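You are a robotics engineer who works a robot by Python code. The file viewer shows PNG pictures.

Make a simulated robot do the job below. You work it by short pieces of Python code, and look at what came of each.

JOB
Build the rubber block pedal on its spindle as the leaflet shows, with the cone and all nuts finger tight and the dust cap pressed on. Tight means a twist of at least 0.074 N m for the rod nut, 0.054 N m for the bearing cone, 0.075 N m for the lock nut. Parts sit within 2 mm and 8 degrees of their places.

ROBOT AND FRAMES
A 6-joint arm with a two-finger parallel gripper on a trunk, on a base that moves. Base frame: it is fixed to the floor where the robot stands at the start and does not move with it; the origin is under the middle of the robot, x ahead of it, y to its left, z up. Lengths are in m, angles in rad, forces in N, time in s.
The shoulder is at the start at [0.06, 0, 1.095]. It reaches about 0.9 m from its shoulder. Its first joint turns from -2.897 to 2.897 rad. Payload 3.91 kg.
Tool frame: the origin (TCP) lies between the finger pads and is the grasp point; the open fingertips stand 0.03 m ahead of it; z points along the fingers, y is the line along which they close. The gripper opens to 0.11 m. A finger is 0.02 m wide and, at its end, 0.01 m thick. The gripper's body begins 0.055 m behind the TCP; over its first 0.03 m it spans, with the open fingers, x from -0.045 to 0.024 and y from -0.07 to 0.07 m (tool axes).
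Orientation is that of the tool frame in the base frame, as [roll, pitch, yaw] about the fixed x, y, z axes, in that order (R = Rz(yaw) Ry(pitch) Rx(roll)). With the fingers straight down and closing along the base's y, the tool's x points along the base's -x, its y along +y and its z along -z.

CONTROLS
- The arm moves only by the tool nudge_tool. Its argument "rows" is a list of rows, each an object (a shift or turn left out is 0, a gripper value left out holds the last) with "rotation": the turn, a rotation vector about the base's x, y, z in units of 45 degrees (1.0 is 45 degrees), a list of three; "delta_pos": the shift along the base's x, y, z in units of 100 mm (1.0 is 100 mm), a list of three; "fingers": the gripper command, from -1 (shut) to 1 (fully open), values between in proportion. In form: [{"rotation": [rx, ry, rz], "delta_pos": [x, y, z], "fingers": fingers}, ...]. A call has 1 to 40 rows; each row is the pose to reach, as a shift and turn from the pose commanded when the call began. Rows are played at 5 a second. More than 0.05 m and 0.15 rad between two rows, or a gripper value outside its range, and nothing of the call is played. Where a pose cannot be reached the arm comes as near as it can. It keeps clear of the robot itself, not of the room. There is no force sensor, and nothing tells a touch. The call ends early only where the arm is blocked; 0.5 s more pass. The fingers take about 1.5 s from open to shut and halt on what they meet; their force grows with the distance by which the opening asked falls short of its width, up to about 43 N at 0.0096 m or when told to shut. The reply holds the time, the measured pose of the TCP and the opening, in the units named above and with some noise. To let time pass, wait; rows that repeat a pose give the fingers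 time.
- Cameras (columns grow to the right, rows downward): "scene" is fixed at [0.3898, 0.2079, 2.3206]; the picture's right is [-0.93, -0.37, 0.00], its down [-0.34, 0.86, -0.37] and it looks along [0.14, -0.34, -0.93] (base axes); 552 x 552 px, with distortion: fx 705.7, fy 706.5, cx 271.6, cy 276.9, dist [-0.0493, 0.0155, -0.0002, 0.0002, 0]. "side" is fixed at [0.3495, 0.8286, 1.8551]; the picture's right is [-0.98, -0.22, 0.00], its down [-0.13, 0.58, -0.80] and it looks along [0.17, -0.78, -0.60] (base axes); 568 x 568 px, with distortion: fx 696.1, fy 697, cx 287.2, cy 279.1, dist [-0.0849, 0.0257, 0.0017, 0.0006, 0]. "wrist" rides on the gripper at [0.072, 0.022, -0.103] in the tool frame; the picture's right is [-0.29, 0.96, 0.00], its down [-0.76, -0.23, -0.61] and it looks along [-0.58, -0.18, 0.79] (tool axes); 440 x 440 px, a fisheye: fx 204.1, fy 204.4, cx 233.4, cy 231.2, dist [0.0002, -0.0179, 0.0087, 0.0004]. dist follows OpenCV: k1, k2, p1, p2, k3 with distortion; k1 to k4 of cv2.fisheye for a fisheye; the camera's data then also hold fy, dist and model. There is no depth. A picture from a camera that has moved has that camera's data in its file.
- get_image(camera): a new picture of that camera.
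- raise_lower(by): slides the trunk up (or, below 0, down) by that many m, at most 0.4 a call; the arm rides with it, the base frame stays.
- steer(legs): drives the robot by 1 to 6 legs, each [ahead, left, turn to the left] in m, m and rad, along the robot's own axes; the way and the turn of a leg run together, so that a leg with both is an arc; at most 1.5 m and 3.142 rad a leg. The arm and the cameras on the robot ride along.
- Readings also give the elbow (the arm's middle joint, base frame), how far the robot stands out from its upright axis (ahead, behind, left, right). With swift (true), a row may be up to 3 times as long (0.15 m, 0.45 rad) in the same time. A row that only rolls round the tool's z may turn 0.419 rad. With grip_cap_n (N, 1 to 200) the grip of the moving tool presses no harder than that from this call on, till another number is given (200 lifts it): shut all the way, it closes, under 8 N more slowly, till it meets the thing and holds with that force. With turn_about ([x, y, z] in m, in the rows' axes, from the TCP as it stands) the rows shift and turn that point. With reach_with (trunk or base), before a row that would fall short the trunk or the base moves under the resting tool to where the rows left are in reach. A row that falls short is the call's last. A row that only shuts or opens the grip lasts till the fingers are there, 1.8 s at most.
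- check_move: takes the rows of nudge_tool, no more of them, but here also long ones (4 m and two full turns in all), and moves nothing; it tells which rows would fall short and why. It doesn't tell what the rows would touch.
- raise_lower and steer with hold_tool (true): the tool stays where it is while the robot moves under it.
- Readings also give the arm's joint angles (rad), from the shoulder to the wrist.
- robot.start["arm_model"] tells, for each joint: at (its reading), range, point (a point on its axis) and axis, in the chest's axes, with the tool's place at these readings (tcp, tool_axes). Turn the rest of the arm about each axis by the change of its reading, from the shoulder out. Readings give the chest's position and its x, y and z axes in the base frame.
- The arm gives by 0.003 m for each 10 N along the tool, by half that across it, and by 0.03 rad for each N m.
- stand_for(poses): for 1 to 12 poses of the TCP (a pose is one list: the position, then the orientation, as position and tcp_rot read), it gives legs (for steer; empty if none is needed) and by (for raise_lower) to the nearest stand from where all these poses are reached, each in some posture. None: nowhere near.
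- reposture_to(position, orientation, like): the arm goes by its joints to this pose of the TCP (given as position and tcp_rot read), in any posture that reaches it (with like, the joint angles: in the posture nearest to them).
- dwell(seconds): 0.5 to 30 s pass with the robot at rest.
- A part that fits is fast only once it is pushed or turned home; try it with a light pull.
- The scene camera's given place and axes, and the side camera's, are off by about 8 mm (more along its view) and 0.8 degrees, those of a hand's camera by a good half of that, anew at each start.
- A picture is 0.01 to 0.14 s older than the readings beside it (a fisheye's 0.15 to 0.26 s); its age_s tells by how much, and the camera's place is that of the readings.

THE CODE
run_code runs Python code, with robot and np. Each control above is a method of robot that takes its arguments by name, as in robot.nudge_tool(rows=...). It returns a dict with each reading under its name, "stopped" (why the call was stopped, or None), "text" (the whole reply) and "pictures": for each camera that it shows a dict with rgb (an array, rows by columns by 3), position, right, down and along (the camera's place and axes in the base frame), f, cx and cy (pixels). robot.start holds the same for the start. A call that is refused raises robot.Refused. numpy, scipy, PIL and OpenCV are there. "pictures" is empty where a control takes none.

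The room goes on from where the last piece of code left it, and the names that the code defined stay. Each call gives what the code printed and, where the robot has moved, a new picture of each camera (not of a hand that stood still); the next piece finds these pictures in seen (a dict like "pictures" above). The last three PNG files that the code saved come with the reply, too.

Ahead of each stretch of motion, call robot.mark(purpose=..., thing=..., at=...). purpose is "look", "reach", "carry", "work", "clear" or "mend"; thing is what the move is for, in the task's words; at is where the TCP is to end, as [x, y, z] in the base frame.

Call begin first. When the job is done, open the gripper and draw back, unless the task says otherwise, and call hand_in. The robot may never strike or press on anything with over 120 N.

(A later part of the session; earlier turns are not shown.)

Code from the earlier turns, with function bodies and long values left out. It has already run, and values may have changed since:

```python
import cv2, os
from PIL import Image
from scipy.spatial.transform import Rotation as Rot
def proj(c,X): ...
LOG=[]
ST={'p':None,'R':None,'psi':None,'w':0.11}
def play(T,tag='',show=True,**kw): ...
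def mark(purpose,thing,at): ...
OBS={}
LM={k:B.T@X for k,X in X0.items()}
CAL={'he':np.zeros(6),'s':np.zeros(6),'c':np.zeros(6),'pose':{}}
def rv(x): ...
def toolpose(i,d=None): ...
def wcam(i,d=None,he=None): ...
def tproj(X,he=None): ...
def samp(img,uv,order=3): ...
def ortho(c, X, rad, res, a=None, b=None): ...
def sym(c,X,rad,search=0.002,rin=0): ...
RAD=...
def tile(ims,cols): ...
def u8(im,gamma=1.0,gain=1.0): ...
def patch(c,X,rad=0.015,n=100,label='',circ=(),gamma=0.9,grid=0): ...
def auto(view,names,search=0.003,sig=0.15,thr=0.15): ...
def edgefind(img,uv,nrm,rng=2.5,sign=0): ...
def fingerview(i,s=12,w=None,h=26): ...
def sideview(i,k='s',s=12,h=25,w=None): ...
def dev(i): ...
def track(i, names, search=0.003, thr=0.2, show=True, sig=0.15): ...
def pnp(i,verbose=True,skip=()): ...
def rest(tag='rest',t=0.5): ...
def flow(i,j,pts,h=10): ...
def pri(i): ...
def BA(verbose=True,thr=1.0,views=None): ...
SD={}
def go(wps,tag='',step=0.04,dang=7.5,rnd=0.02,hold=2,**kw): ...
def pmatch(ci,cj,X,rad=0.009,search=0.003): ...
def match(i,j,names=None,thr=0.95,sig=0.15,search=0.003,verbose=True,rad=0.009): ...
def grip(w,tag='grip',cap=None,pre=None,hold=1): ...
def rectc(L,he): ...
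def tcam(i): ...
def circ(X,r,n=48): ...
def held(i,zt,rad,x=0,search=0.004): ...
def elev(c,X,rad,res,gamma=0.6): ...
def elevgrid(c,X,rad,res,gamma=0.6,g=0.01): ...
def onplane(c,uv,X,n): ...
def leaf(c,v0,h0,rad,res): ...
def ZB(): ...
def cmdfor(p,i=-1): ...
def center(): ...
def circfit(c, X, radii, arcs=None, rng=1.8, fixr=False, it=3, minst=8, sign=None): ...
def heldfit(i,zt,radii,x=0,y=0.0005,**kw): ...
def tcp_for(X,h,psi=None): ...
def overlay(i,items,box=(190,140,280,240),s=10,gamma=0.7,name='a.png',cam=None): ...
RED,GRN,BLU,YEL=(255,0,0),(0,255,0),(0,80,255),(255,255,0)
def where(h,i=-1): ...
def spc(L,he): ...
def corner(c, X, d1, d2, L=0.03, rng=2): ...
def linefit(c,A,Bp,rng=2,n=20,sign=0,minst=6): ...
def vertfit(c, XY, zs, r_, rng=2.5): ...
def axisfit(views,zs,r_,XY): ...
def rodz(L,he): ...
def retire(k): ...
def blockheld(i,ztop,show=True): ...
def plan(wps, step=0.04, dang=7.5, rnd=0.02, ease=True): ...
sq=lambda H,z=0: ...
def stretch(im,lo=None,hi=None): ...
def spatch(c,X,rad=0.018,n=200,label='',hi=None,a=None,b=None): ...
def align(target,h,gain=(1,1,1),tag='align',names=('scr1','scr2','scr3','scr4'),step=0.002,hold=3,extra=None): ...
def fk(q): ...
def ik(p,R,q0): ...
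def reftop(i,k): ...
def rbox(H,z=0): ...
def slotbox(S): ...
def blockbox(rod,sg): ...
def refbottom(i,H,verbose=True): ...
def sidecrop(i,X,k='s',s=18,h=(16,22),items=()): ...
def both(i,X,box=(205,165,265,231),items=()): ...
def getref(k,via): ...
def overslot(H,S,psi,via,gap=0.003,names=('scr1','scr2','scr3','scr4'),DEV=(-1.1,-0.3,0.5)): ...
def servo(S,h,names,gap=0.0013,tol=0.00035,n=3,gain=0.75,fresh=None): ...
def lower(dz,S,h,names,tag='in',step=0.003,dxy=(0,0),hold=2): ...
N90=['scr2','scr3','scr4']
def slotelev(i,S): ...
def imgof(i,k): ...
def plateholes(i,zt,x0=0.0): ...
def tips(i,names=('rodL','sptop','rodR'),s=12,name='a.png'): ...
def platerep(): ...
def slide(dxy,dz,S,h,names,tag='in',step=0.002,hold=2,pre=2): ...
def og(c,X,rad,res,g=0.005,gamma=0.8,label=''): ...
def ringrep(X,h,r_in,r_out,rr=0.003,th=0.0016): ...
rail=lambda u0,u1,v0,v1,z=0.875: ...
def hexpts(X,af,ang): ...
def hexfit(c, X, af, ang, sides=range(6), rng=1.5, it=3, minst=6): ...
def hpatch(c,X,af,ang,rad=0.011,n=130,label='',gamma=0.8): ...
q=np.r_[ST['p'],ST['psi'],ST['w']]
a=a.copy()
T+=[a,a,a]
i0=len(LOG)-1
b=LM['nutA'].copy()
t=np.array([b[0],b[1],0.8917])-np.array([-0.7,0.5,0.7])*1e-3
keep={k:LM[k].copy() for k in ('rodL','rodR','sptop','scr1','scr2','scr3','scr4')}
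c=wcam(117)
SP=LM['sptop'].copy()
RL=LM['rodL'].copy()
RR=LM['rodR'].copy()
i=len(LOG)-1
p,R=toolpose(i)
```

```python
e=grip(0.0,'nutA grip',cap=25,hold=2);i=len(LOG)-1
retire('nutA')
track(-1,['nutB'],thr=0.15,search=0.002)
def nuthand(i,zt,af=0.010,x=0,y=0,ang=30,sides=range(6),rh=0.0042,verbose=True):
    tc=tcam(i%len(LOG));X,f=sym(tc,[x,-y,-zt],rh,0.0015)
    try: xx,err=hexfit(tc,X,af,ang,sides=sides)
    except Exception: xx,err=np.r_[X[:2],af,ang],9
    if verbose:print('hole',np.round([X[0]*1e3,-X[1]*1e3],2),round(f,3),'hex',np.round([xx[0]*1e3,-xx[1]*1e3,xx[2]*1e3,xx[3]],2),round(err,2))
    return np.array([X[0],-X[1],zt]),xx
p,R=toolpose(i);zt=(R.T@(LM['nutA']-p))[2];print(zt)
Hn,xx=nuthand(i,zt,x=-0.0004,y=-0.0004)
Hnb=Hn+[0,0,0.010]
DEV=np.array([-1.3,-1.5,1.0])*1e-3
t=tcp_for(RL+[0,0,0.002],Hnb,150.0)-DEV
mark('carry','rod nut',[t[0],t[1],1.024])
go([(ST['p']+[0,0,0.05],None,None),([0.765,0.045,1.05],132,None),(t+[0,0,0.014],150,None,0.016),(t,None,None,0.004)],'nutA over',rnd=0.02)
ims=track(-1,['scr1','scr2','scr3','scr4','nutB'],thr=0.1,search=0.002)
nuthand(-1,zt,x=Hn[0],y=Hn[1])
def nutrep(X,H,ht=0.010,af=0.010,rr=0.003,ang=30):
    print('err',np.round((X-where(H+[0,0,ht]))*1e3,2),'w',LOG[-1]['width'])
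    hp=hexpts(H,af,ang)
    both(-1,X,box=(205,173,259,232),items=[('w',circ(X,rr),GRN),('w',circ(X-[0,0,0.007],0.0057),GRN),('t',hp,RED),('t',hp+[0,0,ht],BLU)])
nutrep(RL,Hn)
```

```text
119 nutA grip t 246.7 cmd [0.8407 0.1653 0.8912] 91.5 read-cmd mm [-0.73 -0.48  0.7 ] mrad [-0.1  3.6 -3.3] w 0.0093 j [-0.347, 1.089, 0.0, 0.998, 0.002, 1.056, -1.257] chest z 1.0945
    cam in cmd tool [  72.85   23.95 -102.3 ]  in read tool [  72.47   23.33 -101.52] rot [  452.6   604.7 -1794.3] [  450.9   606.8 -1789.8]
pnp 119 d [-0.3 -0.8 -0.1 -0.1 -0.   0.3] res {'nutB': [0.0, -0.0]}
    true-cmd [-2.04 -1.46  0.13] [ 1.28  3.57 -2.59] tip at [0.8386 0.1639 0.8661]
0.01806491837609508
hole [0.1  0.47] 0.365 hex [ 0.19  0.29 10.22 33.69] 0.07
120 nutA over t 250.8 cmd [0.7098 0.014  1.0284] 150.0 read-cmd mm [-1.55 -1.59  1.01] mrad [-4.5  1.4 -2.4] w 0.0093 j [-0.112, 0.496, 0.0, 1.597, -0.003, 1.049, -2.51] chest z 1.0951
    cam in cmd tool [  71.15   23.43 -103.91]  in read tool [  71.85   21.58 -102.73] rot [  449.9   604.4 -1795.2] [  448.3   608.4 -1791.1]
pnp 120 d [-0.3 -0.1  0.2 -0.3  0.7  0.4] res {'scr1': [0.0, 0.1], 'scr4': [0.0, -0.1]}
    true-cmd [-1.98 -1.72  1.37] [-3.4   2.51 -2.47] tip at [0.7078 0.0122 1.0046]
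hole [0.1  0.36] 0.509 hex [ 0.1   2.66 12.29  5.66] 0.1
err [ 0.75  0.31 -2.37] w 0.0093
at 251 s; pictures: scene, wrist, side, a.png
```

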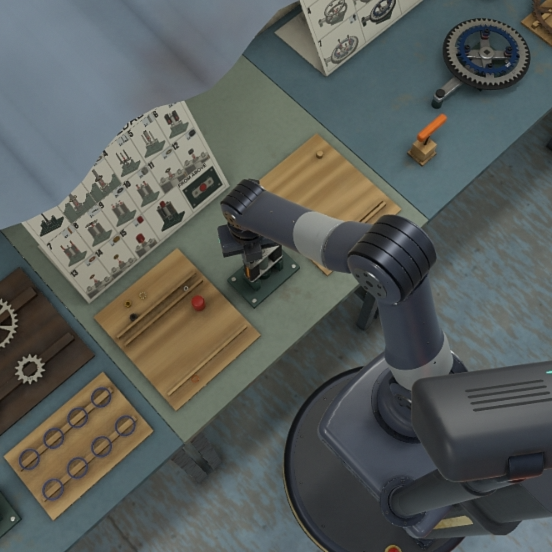

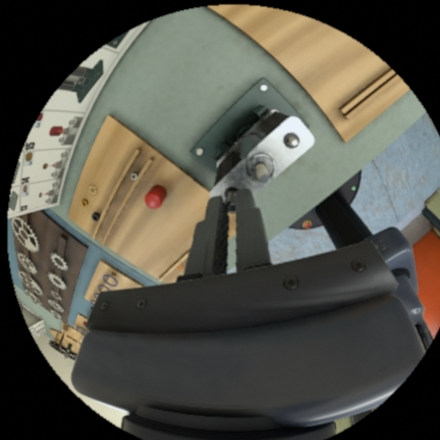

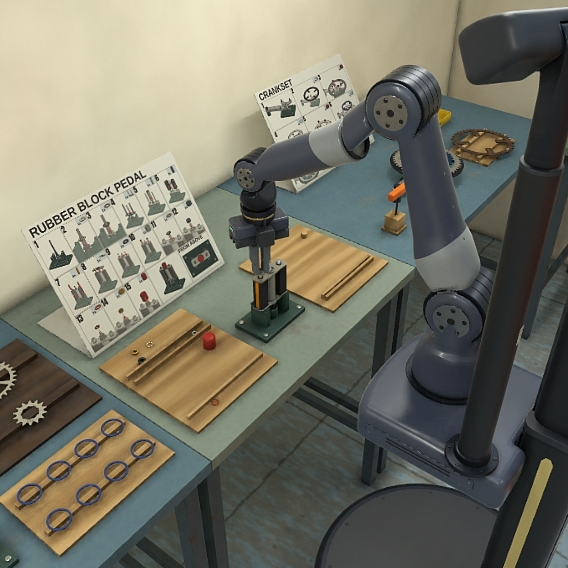

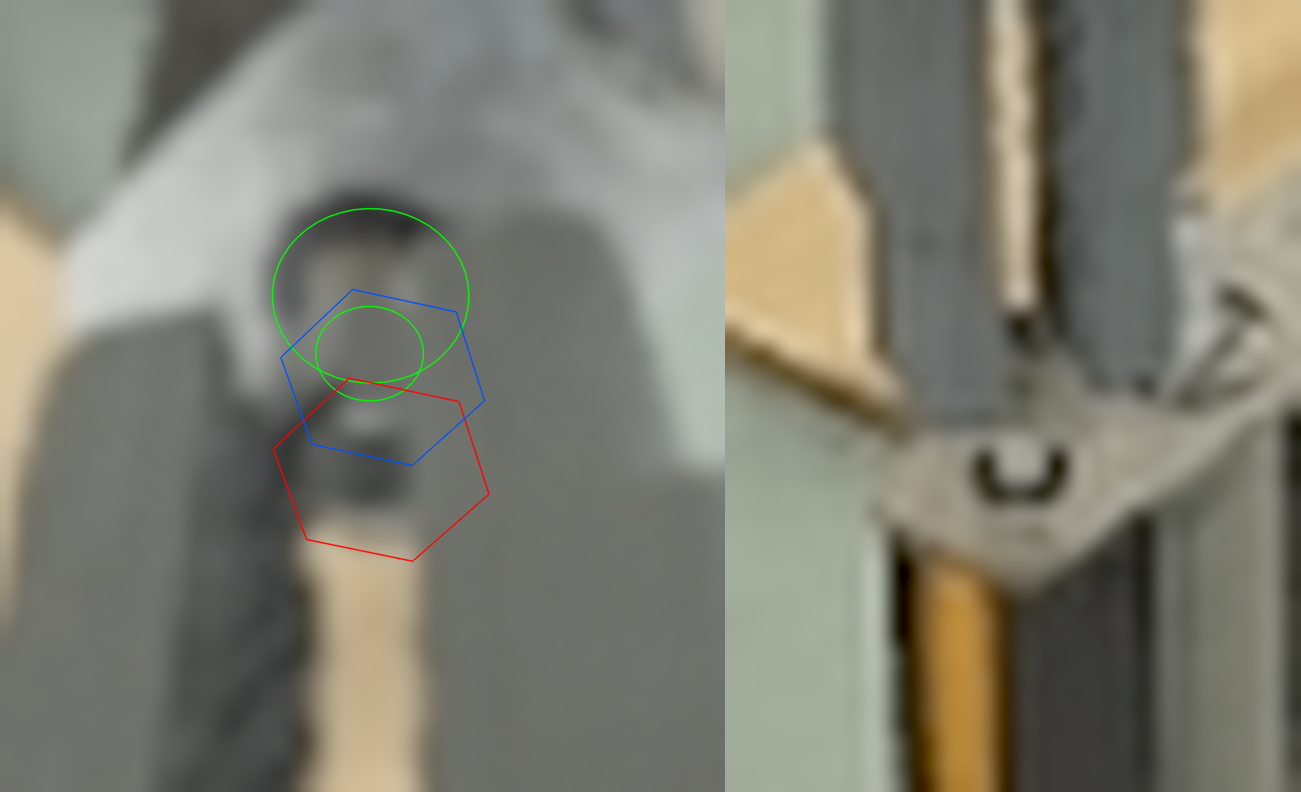

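```python
def handview(i,zt,items=(),rad=0.012,n=240,X=(0,0),gamma=None,label=''):
    res=rad/n;tc=tcam(i%len(LOG));im=ortho(tc,[X[0],-X[1],-zt],rad,res)
    im=stretch(im) if gamma is None else u8(im,gamma)
    for P,col in items:
        P=np.array(P);pts=np.stack([n+(P[:,1]-X[1])/res,n-(P[:,0]-X[0])/res],1)
        cv2.polylines(im,[np.round(pts*16).astype(np.int32)],True,col,1,cv2.LINE_AA,4)
    for k in range(-int(rad/0.001),int(rad/0.001)+1):
        x=int(round(n+k*0.001/res));L=14 if k%5==0 else 6
        cv2.line(im,(x,2*n),(x,2*n-L),(255,255,0),1);cv2.line(im,(0,x),(L,x),(255,255,0),1)
    cv2.putText(im,f'{i%len(LOG)} {label}',(20,14),0,0.45,BLU,1,cv2.LINE_AA);return im
H0=np.array([0,-0.0003,0.0185])
Image.fromarray(np.hstack([handview(i,0.0185,[(hexpts(H0,0.010,30),RED),(circ(H0,0.0026),RED)]) for i in (118,119,120)])).save('a.png')
print(LOG[119]['r']['pictures']['wrist'].keys() if 'pictures' in LOG[119]['r'] and LOG[119]['r']['pictures'] else LOG[119].keys())
```

```text
dict_keys(['tag', 'cmd_p', 'cmd_R', 'psi', 'cmd_w', 'r', 'w', 's', 'c', 'p', 'R', 'width', 'rp'])
at 251 s; pictures: a.png
```

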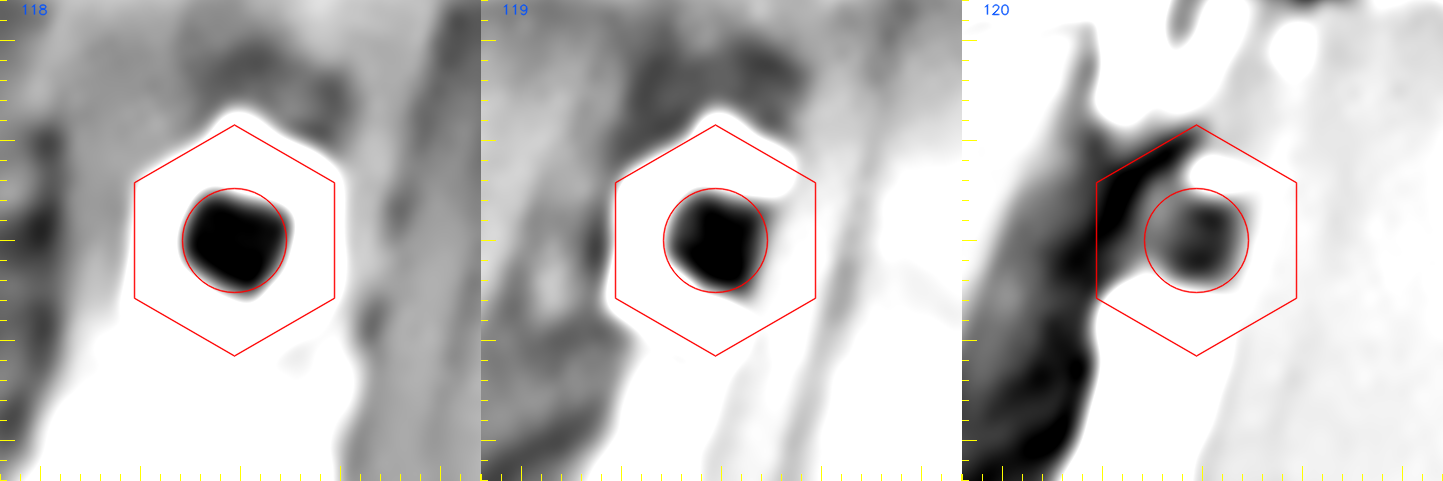

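```python
Image.fromarray(np.hstack([handview(i,0.0185,[(hexpts(H0,0.010,30),RED),(circ(H0,0.0026),RED)],gamma=0.9,rad=0.016) for i in (118,119,120)])).save('a.png')
```

```text
at 251 s; pictures: a.png
```

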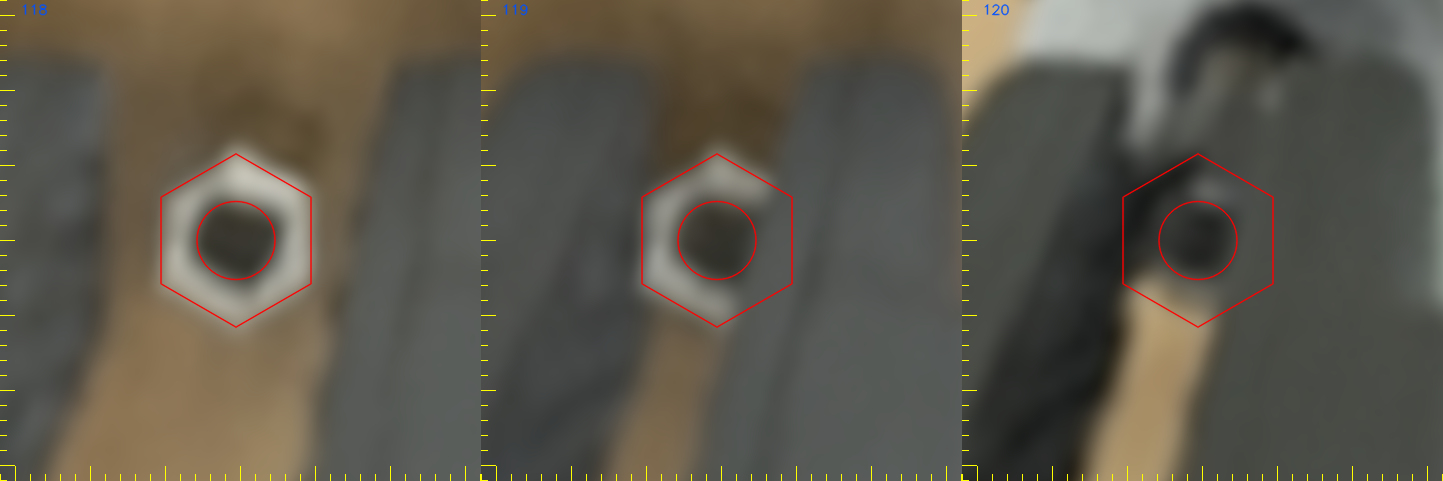

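```python
Hn=np.array([0.0001,-0.0003,0.0185]);Hnb=Hn+[0,0,0.010]
print((RL-where(Hnb))*1e3)
SF=['scr1','scr4','nutB']
got=slide([0.0002,-0.0005],0.0052,RL,Hnb,SF,pre=1)
print(dev(len(LOG)-1))
nutrep(RL,Hn)
```

```text
[ 0.3637 -0.3565 -1.9293]
pnp 121 d [-0.2 -0.1  0.1 -0.4  0.4  0.6] res {'scr1': [0.0, 0.1], 'scr4': [0.0, -0.1]}
    true-cmd [-1.7  -1.56  1.45] [-2.95  1.08 -1.3 ] tip at [0.7083 0.0119 0.9994]
  lowered 5.12 of 5.2 err [-0.15 -0.03  3.19]
(array([-1.6999, -1.5594,  1.4451]), array([-2.9464,  1.0757, -1.3035]))
err [-0.15 -0.03  3.19] w 0.0093
at 252 s; pictures: scene, wrist, side, a.png
```

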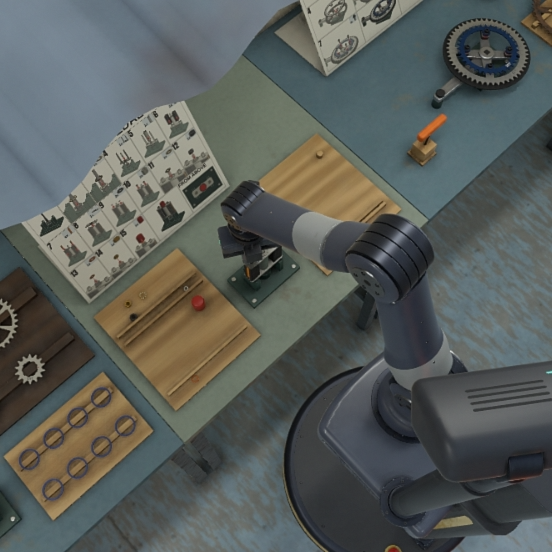

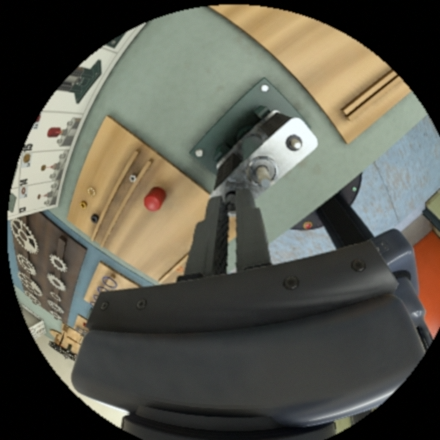

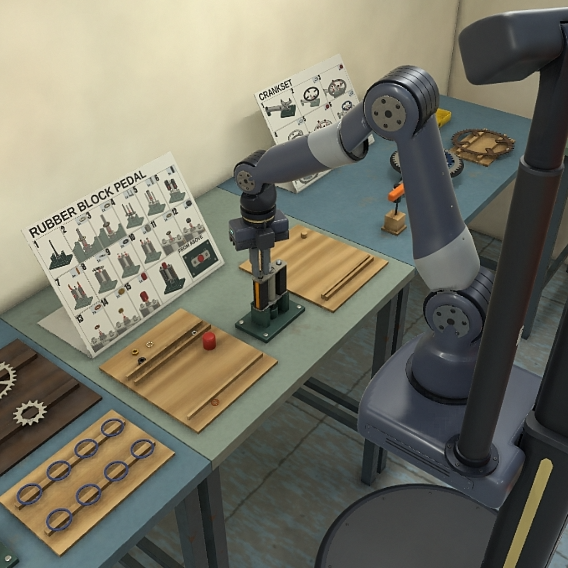

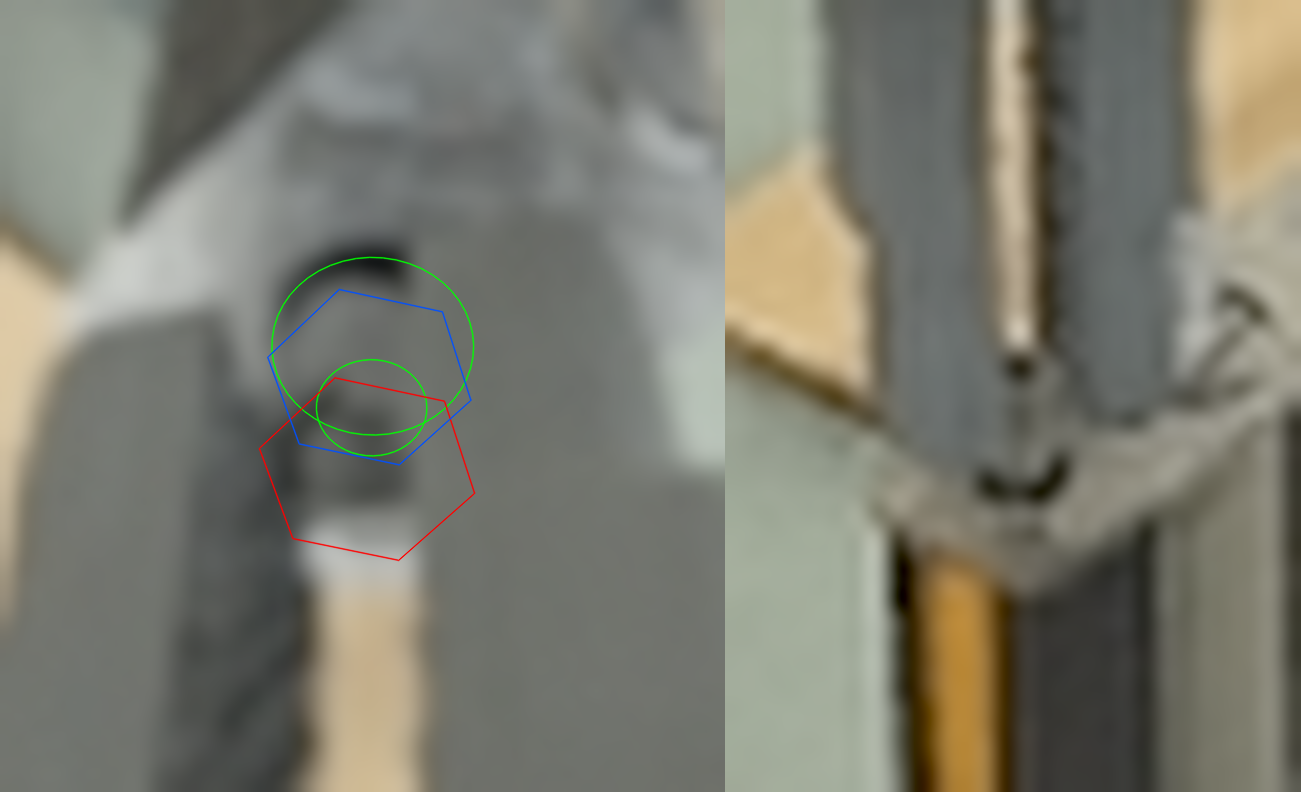

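```python
got=slide([0.0,0.0],0.0035,RL,Hnb,SF,pre=0,step=0.0015)
print('nut bottom',where(Hnb))
nutrep(RL,Hn)
```

```text
pnp 122 d [-0.3 -0.1  0.2 -0.2  0.5  0.7] res {'scr1': [0.0, 0.1], 'scr4': [0.0, -0.1]}
    true-cmd [-1.8  -1.49  4.96] [-2.26 -0.97 -0.21] tip at [0.7083 0.012  0.9994]
  lowered -0.01 of 3.5 err [-0.11 -0.12  3.18]
nut bottom [0.7085 0.0122 0.9961]
err [-0.11 -0.12  3.18] w 0.0093
at 253 s; pictures: scene, wrist, side, a.png
```

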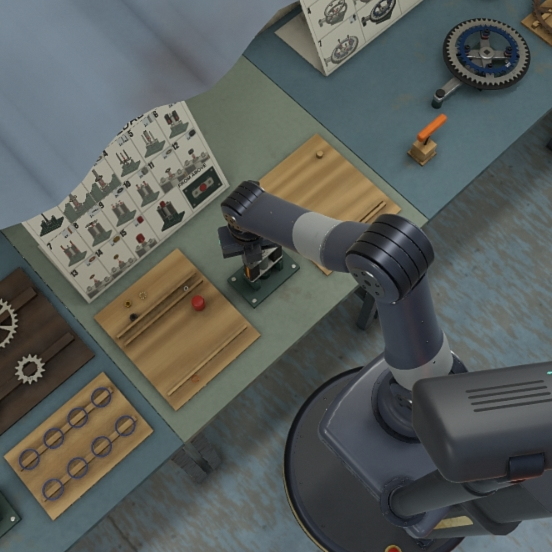

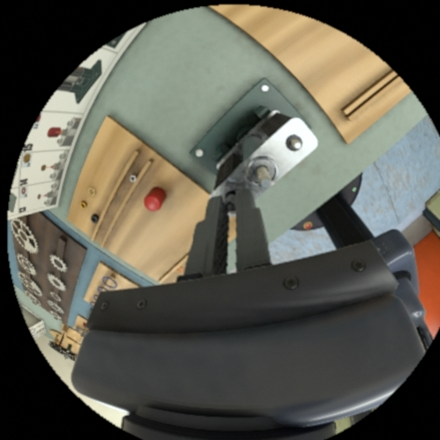

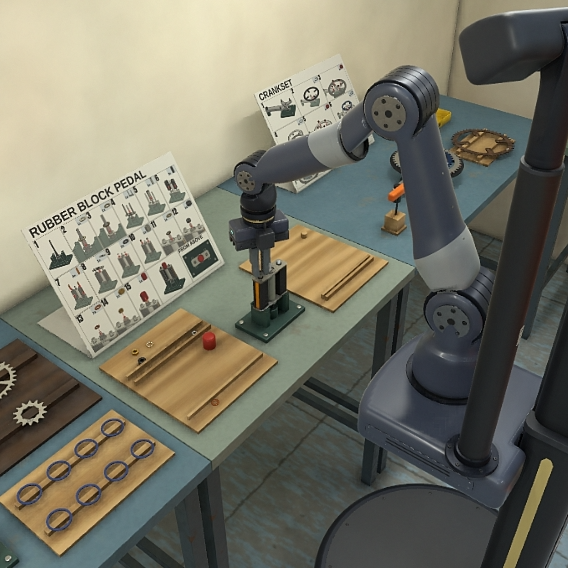

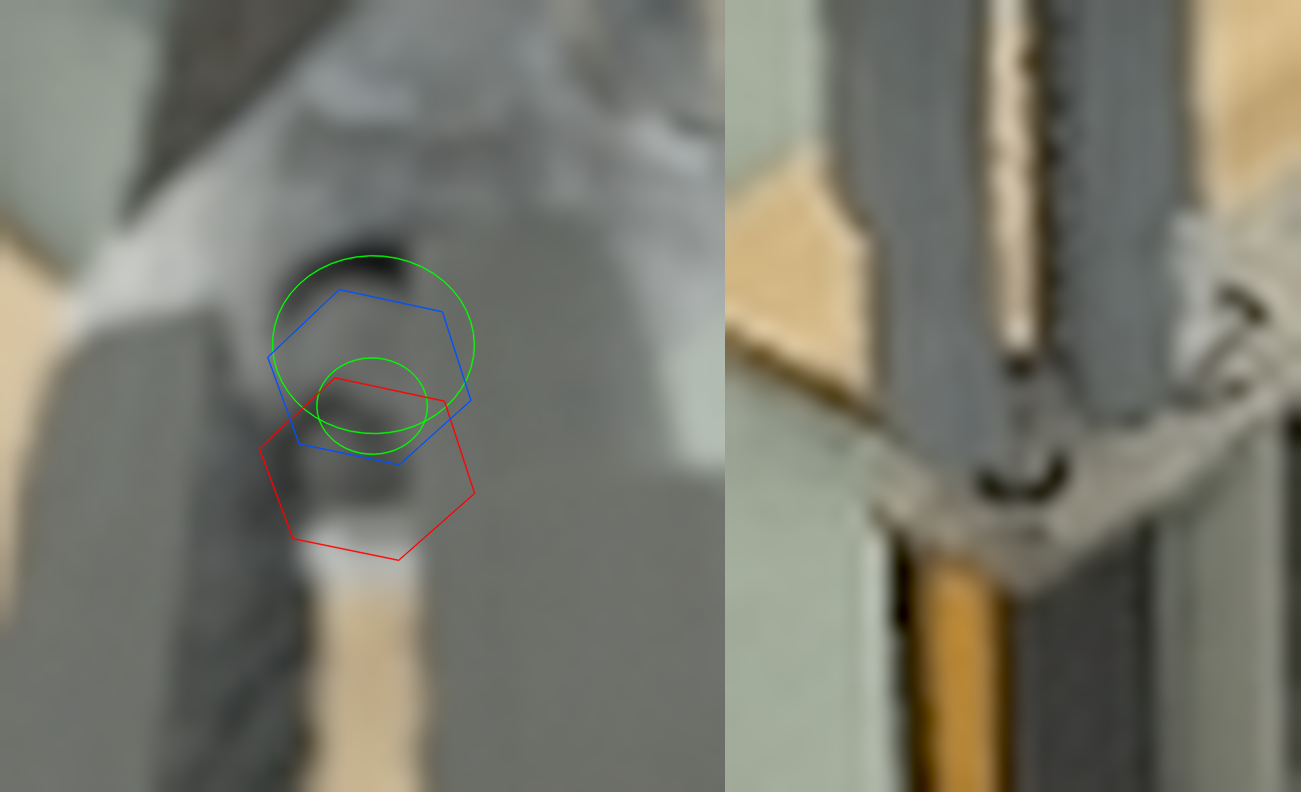

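```python
def turnrows(psi1,w=None,dz=0,rate=22,start=None,dxy=(0,0)):
    q=np.r_[ST['p'],ST['psi'],ST['w']] if start is None else start.copy()
    d=psi1-q[3];mov=abs(dz)>1e-9 or np.any(np.abs(dxy)>1e-9)
    n=max(1,int(np.ceil(abs(d)/rate)));wts=np.ones(n)
    if n>=3:
        wts=np.r_[0.5,np.ones(n-1),0.5]
    s=np.cumsum(wts)/wts.sum();T=np.tile(q,(len(s),1));T[:,3]=q[3]+d*s;T[:,2]+=dz*s;T[:,0]+=dxy[0]*s;T[:,1]+=dxy[1]*s
    if w is not None:T[:,4]=w
    return T
def vis(i,cands=('scr1','scr2','scr3','scr4','nutB','lock','cone'),thr=0.1,search=0.002,maxres=1.0):
    # pose from whichever landmarks are plainly seen
    i%=len(LOG);c=wcam(i);ok=[]
    for k in cands:
        if k not in RAD:continue
        uv=proj(c,LM[k])[0]
        if np.hypot(uv[0]-233,uv[1]-231)>215 or uv[0]>432:continue
        X,f=sym(c,LM[k],RAD[k],search)
        im=ortho(c,X,RAD[k],RAD[k]/12).mean(2)
        if f<thr and np.linalg.norm(X-LM[k])<0.004 and im.std()>9: ok.append(k)
    for k in cands:OBS.pop((i,k),None)
    if ok:track(i,ok,thr=thr,search=search)
    else:print('no landmarks')
    return ok
mark('work','rod nut',[RL[0],RL[1],1.020])
T=turnrows(-30);e=play(np.vstack([T,T[-1:],T[-1:]]),'nutA turn')
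vis(-1);print('nut bottom',where(Hnb))
nutrep(RL,Hn)
```

```text
123 nutA turn t 255.7 cmd [0.71   0.0135 1.0197] -30.0 read-cmd mm [-1.52 -1.1   4.21] mrad [-0.6 -4.3 -0.9] w 0.0093 j [-0.112, 0.504, 0.0, 1.607, -0.002, 1.025, 0.63] chest z 1.0952
    cam in cmd tool [  73.28   19.28 -105.31]  in read tool [  72.12   21.08 -101.36] rot [  454.    610.9 -1792.7] [  449.4   609.2 -1791.7]
pnp 123 d [ 0.1  0.4  0.   0.5 -0.1  4.8] res {'scr1': [0.0, -0.1], 'scr2': [0.1, 0.0], 'scr3': [0.0, 0.1], 'nutB': [-0.0, -0.1], 'lock': [0.0, -0.0]}
    true-cmd [-1.5  -0.79  3.75] [-1.62 -5.3   3.01] tip at [0.7087 0.0127 0.9982]
nut bottom [0.7084 0.0125 0.9949]
err [-0.06 -0.41  4.38] w 0.0093
at 256 s; pictures: scene, wrist, side, a.png
```

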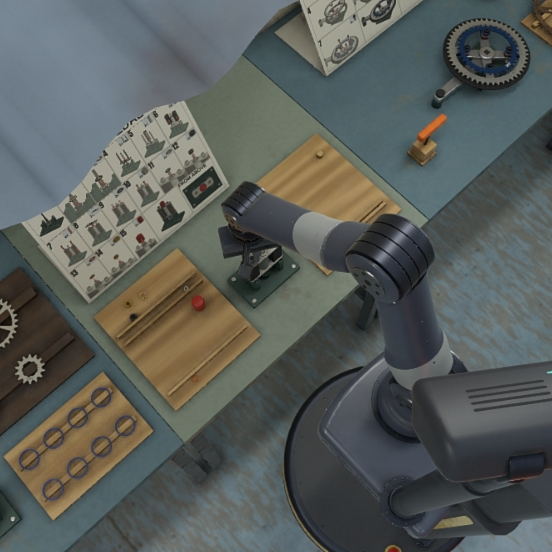

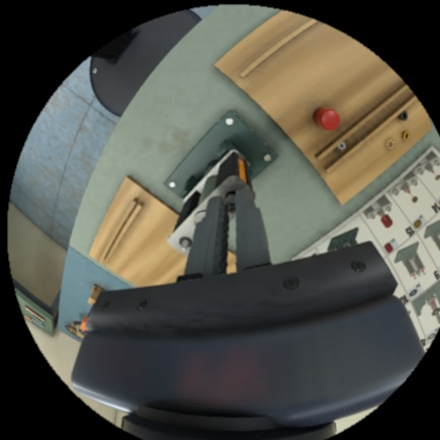

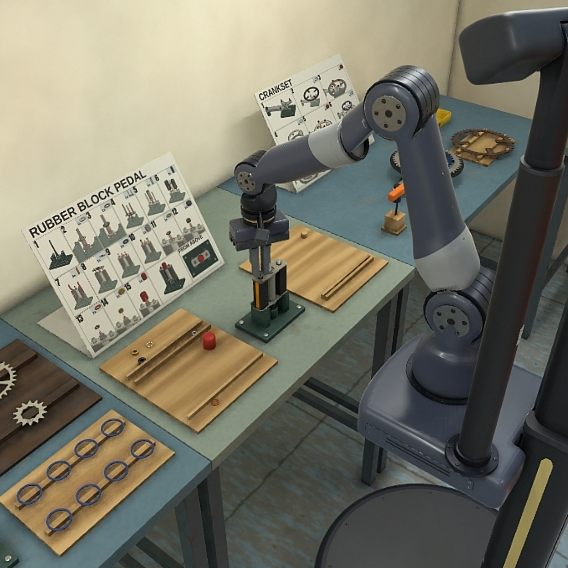

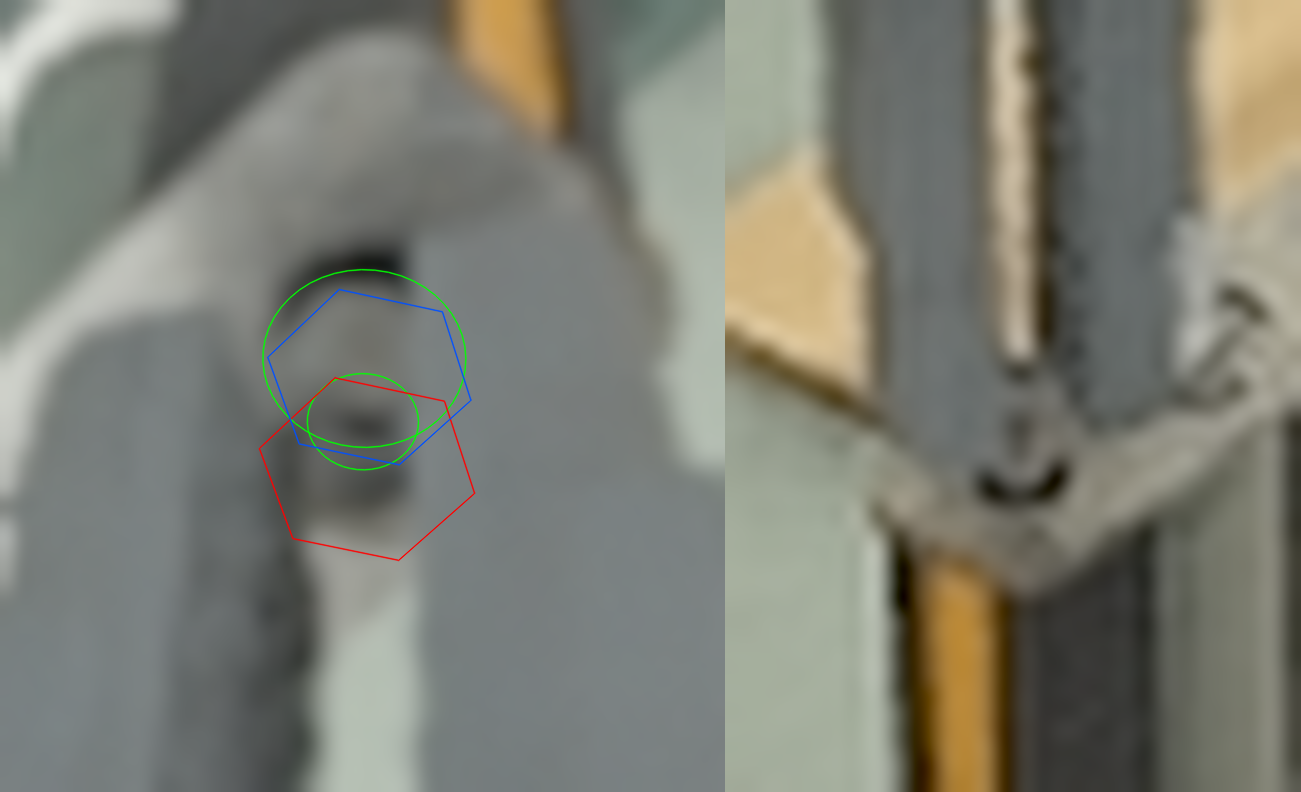

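```python
T=turnrows(-150);e=play(np.vstack([T,T[-1:],T[-1:]]),'nutA turn')
vis(-1);print('nut bottom',where(Hnb))
nutrep(RL,Hn)
def fingz(i,j,X,k='s'):
    return None
for i in (121,122,123,124): print(i,np.round(LOG[i]['p'][2]*1e3,2),np.round(LOG[i]['rp'][0][2]*1e3,2),np.round(toolpose(i)[0][2]*1e3,2))
```

```text
124 nutA turn t 257.6 cmd [0.71   0.0135 1.0197] -150.0 read-cmd mm [-1.97 -1.09  3.81] mrad [-0.6 -6.1 -0.6] w 0.0093 j [-0.112, 0.504, 0.0, 1.607, -0.002, 1.023, 2.721] chest z 1.0952
    cam in cmd tool [  69.18   22.77 -107.01]  in read tool [  71.96   23.14 -102.76] rot [  448.4   599.2 -1791. ] [  450.7   605.7 -1788.4]
pnp 124 d [-0.5  0.3 -0.2  2.   1.6  3.9] res {'scr1': [-0.0, 0.0], 'scr2': [0.1, 0.1], 'scr4': [-0.1, -0.2]}
    true-cmd [-1.99 -1.62  3.74] [ 0.78 -3.56  4.6 ] tip at [0.7081 0.0119 0.9982]
nut bottom [0.7081 0.0123 0.9949]
err [ 0.31 -0.17  4.4 ] w 0.0093
121 1024.3 1024.5 1024.63
122 1024.2 1024.41 1024.64
123 1023.9 1023.39 1023.44
124 1023.5 1023.67 1023.43
at 258 s; pictures: scene, wrist, side, a.png
```

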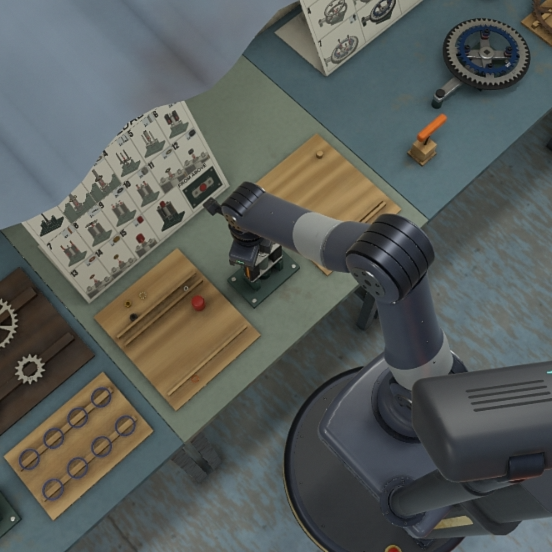

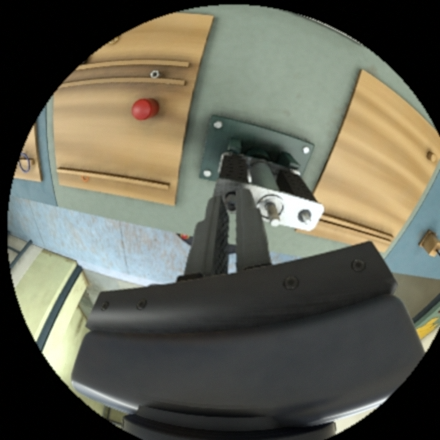

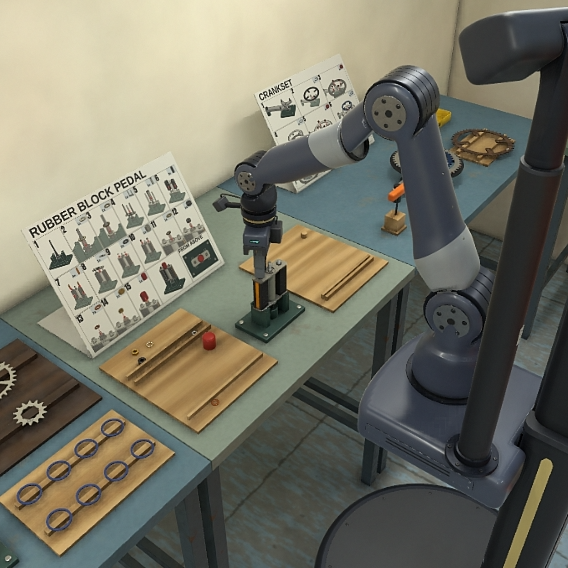

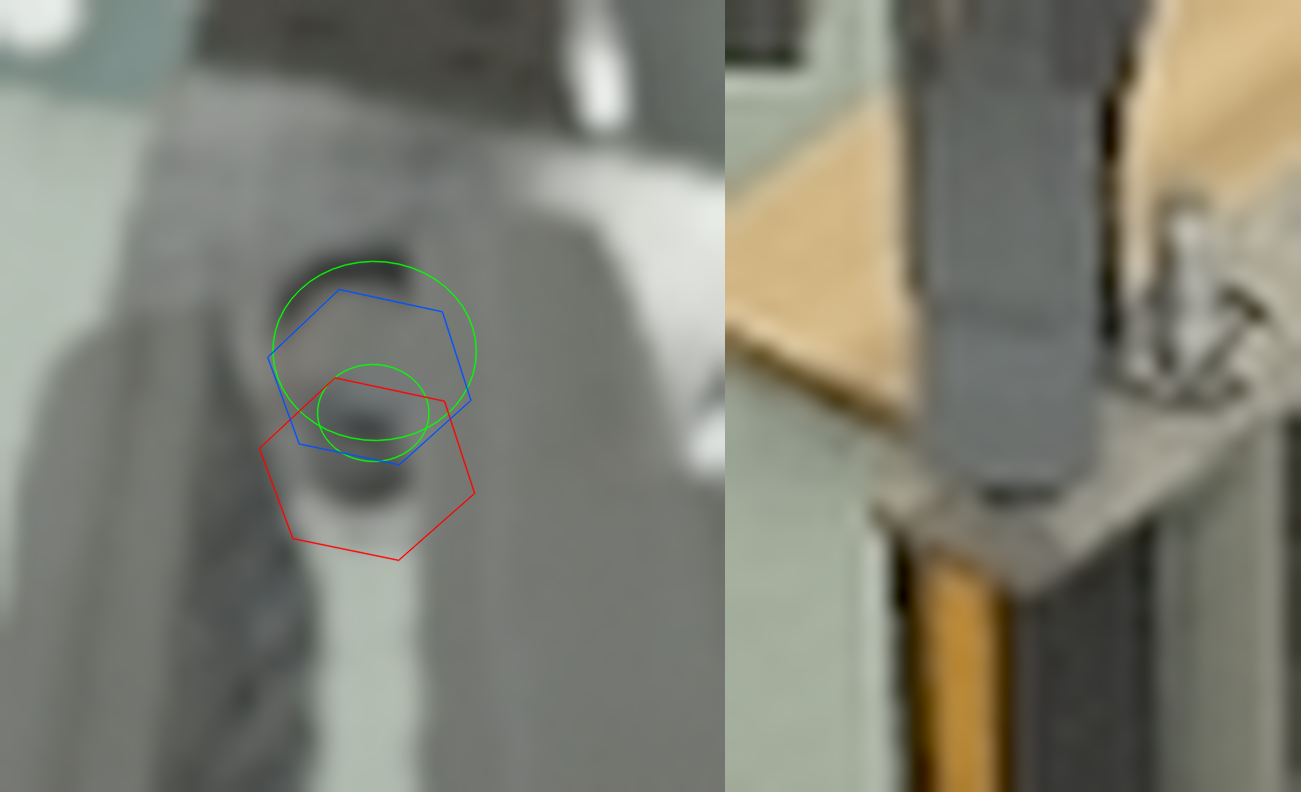

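```python
def topz(i,XY,z0,rh=0.0042,search=0.002,verbose=True):
    # height of a hole's rim that is known to lie on the upright axis through XY
    c=wcam(i%len(LOG));X,f=sym(c,np.r_[XY[:2],z0],rh,search);C=c['position'];d=X-C
    s=((np.array(XY[:2])-C[:2])@d[:2])/(d[:2]@d[:2]);P=C+s*d
    if verbose:print('   top z',round(P[2],4),'side miss',round(np.linalg.norm(P[:2]-XY[:2])*1e3,2),'f',round(f,3))
    return P[2],f
def rewind(psi1,w,pos=None,tag='rewind'):
    q=np.r_[ST['p'],ST['psi'],ST['w']];T=[]
    if pos is not None: q[:3]=pos;T.append(q.copy())
    q[4]=w;T+=[q.copy(),q.copy()]
    R_=turnrows(psi1,start=q,rate=23.5)
    return play(np.vstack([T,R_,R_[-1:]]),tag,show=False)
def stroke(psi1,cap=None,close=True,tag='turn',rate=23.5,hold=1):
    q=np.r_[ST['p'],ST['psi'],0.0];T=[q.copy(),q.copy()] if close else []
    R_=turnrows(psi1,start=q,rate=rate)
    kw={} if cap is None else {'grip_cap_n':cap}
    e=play(np.vstack(T+[R_]+[R_[-1:]]*hold),tag,show=False,**kw)
    print(len(LOG)-1,tag,'psi',ST['psi'],'w',e['width'],'z',round(e['p'][2],4),'yaw lag mrad',round(Rot.from_matrix(e['R']@e['cmd_R'].T).as_rotvec()[2]*1e3,1),'t',e['r'].get('time'))
    return e
rewind(150,0.017,pos=[0.7099,0.0131,1.0222])
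vis(-1);topz(-1,RL,1.005);i1=len(LOG)-1
stroke(-150,cap=20)
Image.fromarray(np.hstack([handview(i,0.0185,[(hexpts(H0,0.010,30),RED)],gamma=0.8,rad=0.016) for i in (i1,-1)])).save('a.png')
```

```text
pnp 125 d [ 0.1  0.5  0.3  1.2 -0.3  0.4] res {'scr1': [-0.1, 0.1], 'scr4': [0.0, -0.0]}
    true-cmd [-1.65 -1.44  1.  ] [ 1.44  1.01 -3.79] tip at [0.7082 0.0117 0.998 ]
   top z 1.0037 side miss 0.13 f 0.323
126 turn psi -150.0 w 0.0093 z 1.0228 yaw lag mrad -0.6 t None
at 267 s; pictures: scene, wrist, side, a.png
```

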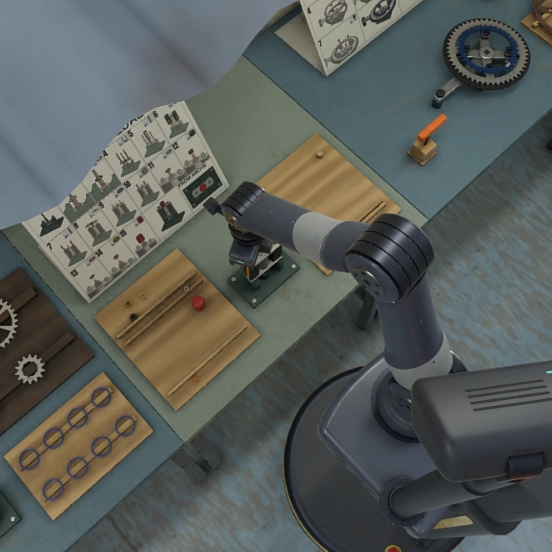

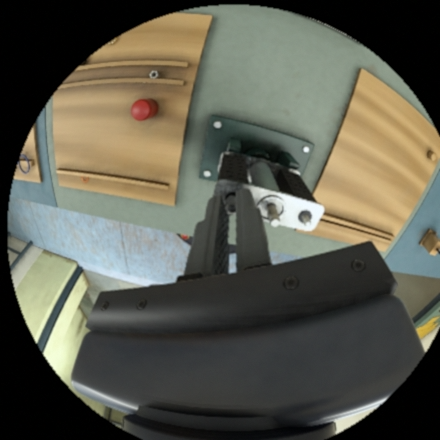

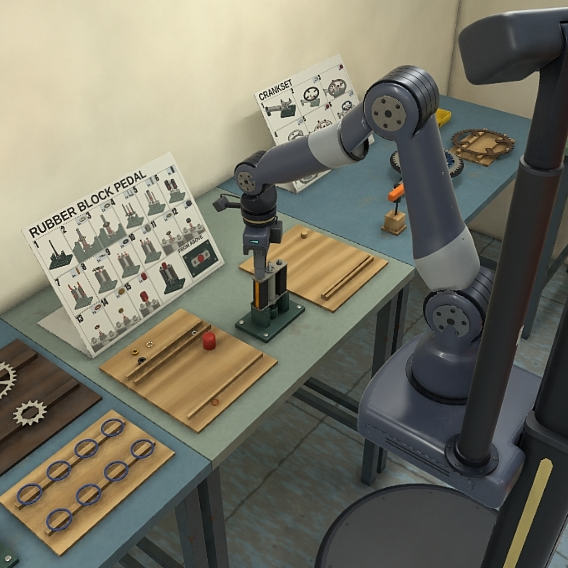

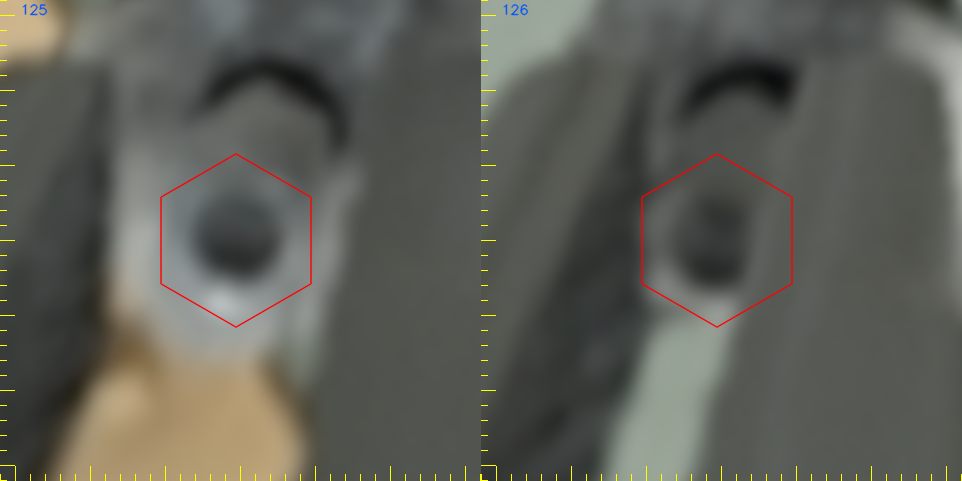

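```python
rewind(150,0.017,pos=[0.7099,0.0133,1.0214])
vis(-1);topz(-1,RL,1.004);i2=len(LOG)-1
stroke(-150,cap=20)
def nutelev(i,XY,z=0.998,rad=(0.010,0.012),res=0.00005,gamma=0.8):
    return elevgrid(wcam(i%len(LOG)),np.r_[XY[:2],z],rad,res,gamma,g=0.002)
Image.fromarray(np.hstack([nutelev(i,RL) for i in (122,i1,i2)])).save('a.png')
Image.fromarray(np.hstack([sidecrop(i,RL,h=(10,12),s=24) for i in (117,i1,i2)])).save('b.png')
```

```text
pnp 127 d [ 0.7  0.5  0.   1.1 -1.5 -7.9] res {'scr1': [-0.1, -0.0], 'scr4': [0.0, 0.1], 'lock': [-0.1, -0.1]}
    true-cmd [-1.3  -2.18  1.37] [-1.91  1.14 -3.41] tip at [0.7086 0.0111 0.9976]
   top z 1.003 side miss 1.0 f 0.51
128 turn psi -150.0 w 0.0093 z 1.0221 yaw lag mrad -6.6 t None
at 276 s; pictures: scene, wrist, side, a.png, b.png
```

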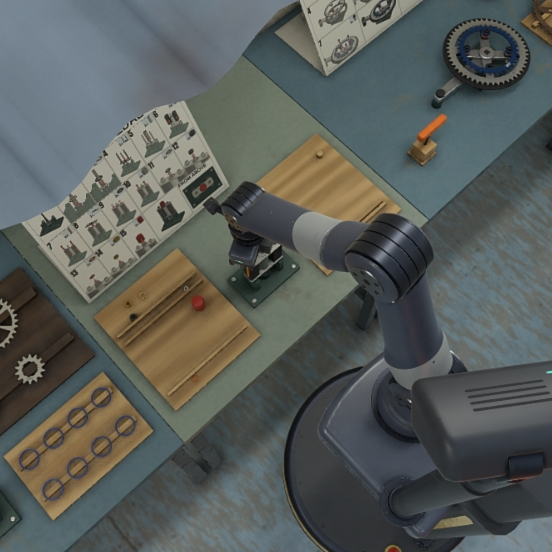

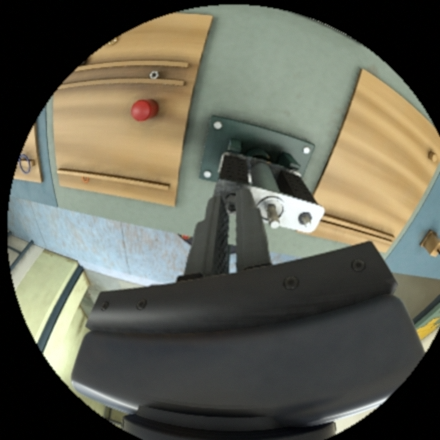

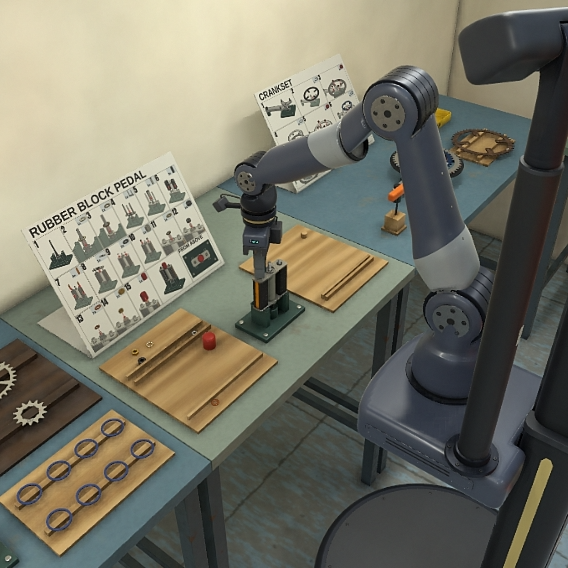

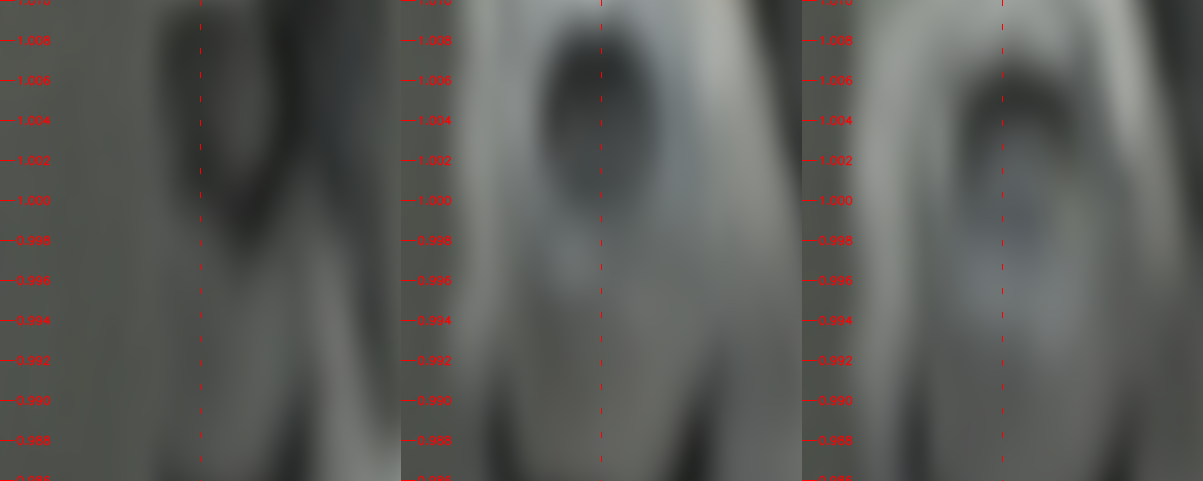

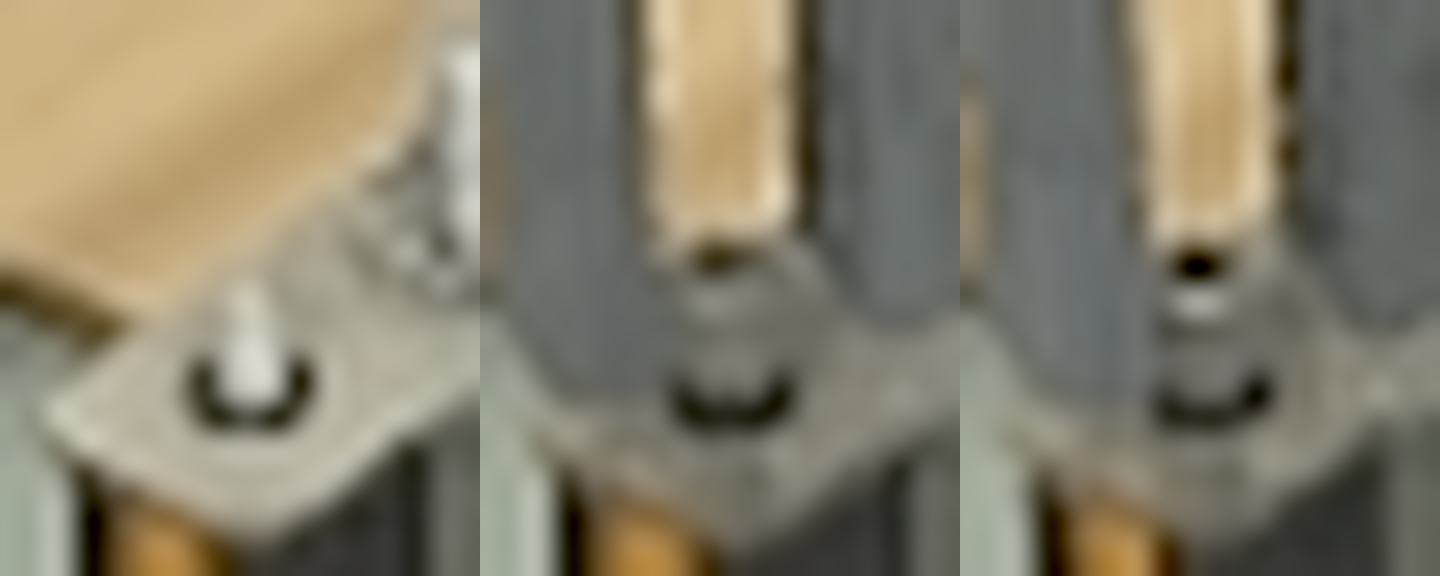

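```python
def rewind(psi1,w,pos=None,tag='rewind',hold=1):
    q=np.r_[ST['p'],ST['psi'],ST['w']];T=[]
    if pos is not None: q[:3]=pos;T.append(q.copy())
    q[4]=w;T+=[q.copy(),q.copy()]
    R_=turnrows(psi1,start=q,rate=23.5)
    return play(np.vstack([T,R_]+[R_[-1:]]*hold),tag,show=False)
rewind(150,0.017,pos=[0.7099,0.0135,1.0206],hold=2)
vis(-1);topz(-1,RL,1.003);i3=len(LOG)-1
e=stroke(0,cap=20)
if e['width']<0.0096: e=stroke(-150,close=False)
Image.fromarray(np.hstack([nutelev(i,RL,z=0.996,rad=(0.010,0.016),res=0.00006) for i in (i1,i2,i3)])).save('a.png')
Image.fromarray(np.hstack([sidecrop(i,RL,h=(10,12),s=24) for i in (i1,i2,i3)])).save('b.png')
```

```text
pnp 129 d [-0.   0.3 -0.1  0.9  0.1  0.9] res {'scr1': [0.0, 0.0], 'scr4': [-0.1, 0.0]}
    true-cmd [-0.8  -0.9   0.77] [-2.51  0.64 -1.2 ] tip at [0.7091 0.0125 0.9962]
   top z 1.0034 side miss 0.61 f 0.389
130 turn psi 0.0 w 0.0092 z 1.0196 yaw lag mrad -2.5 t None
131 turn psi -150.0 w 0.0092 z 1.0194 yaw lag mrad -2.6 t None
at 286 s; pictures: scene, wrist, side, a.png, b.png
```

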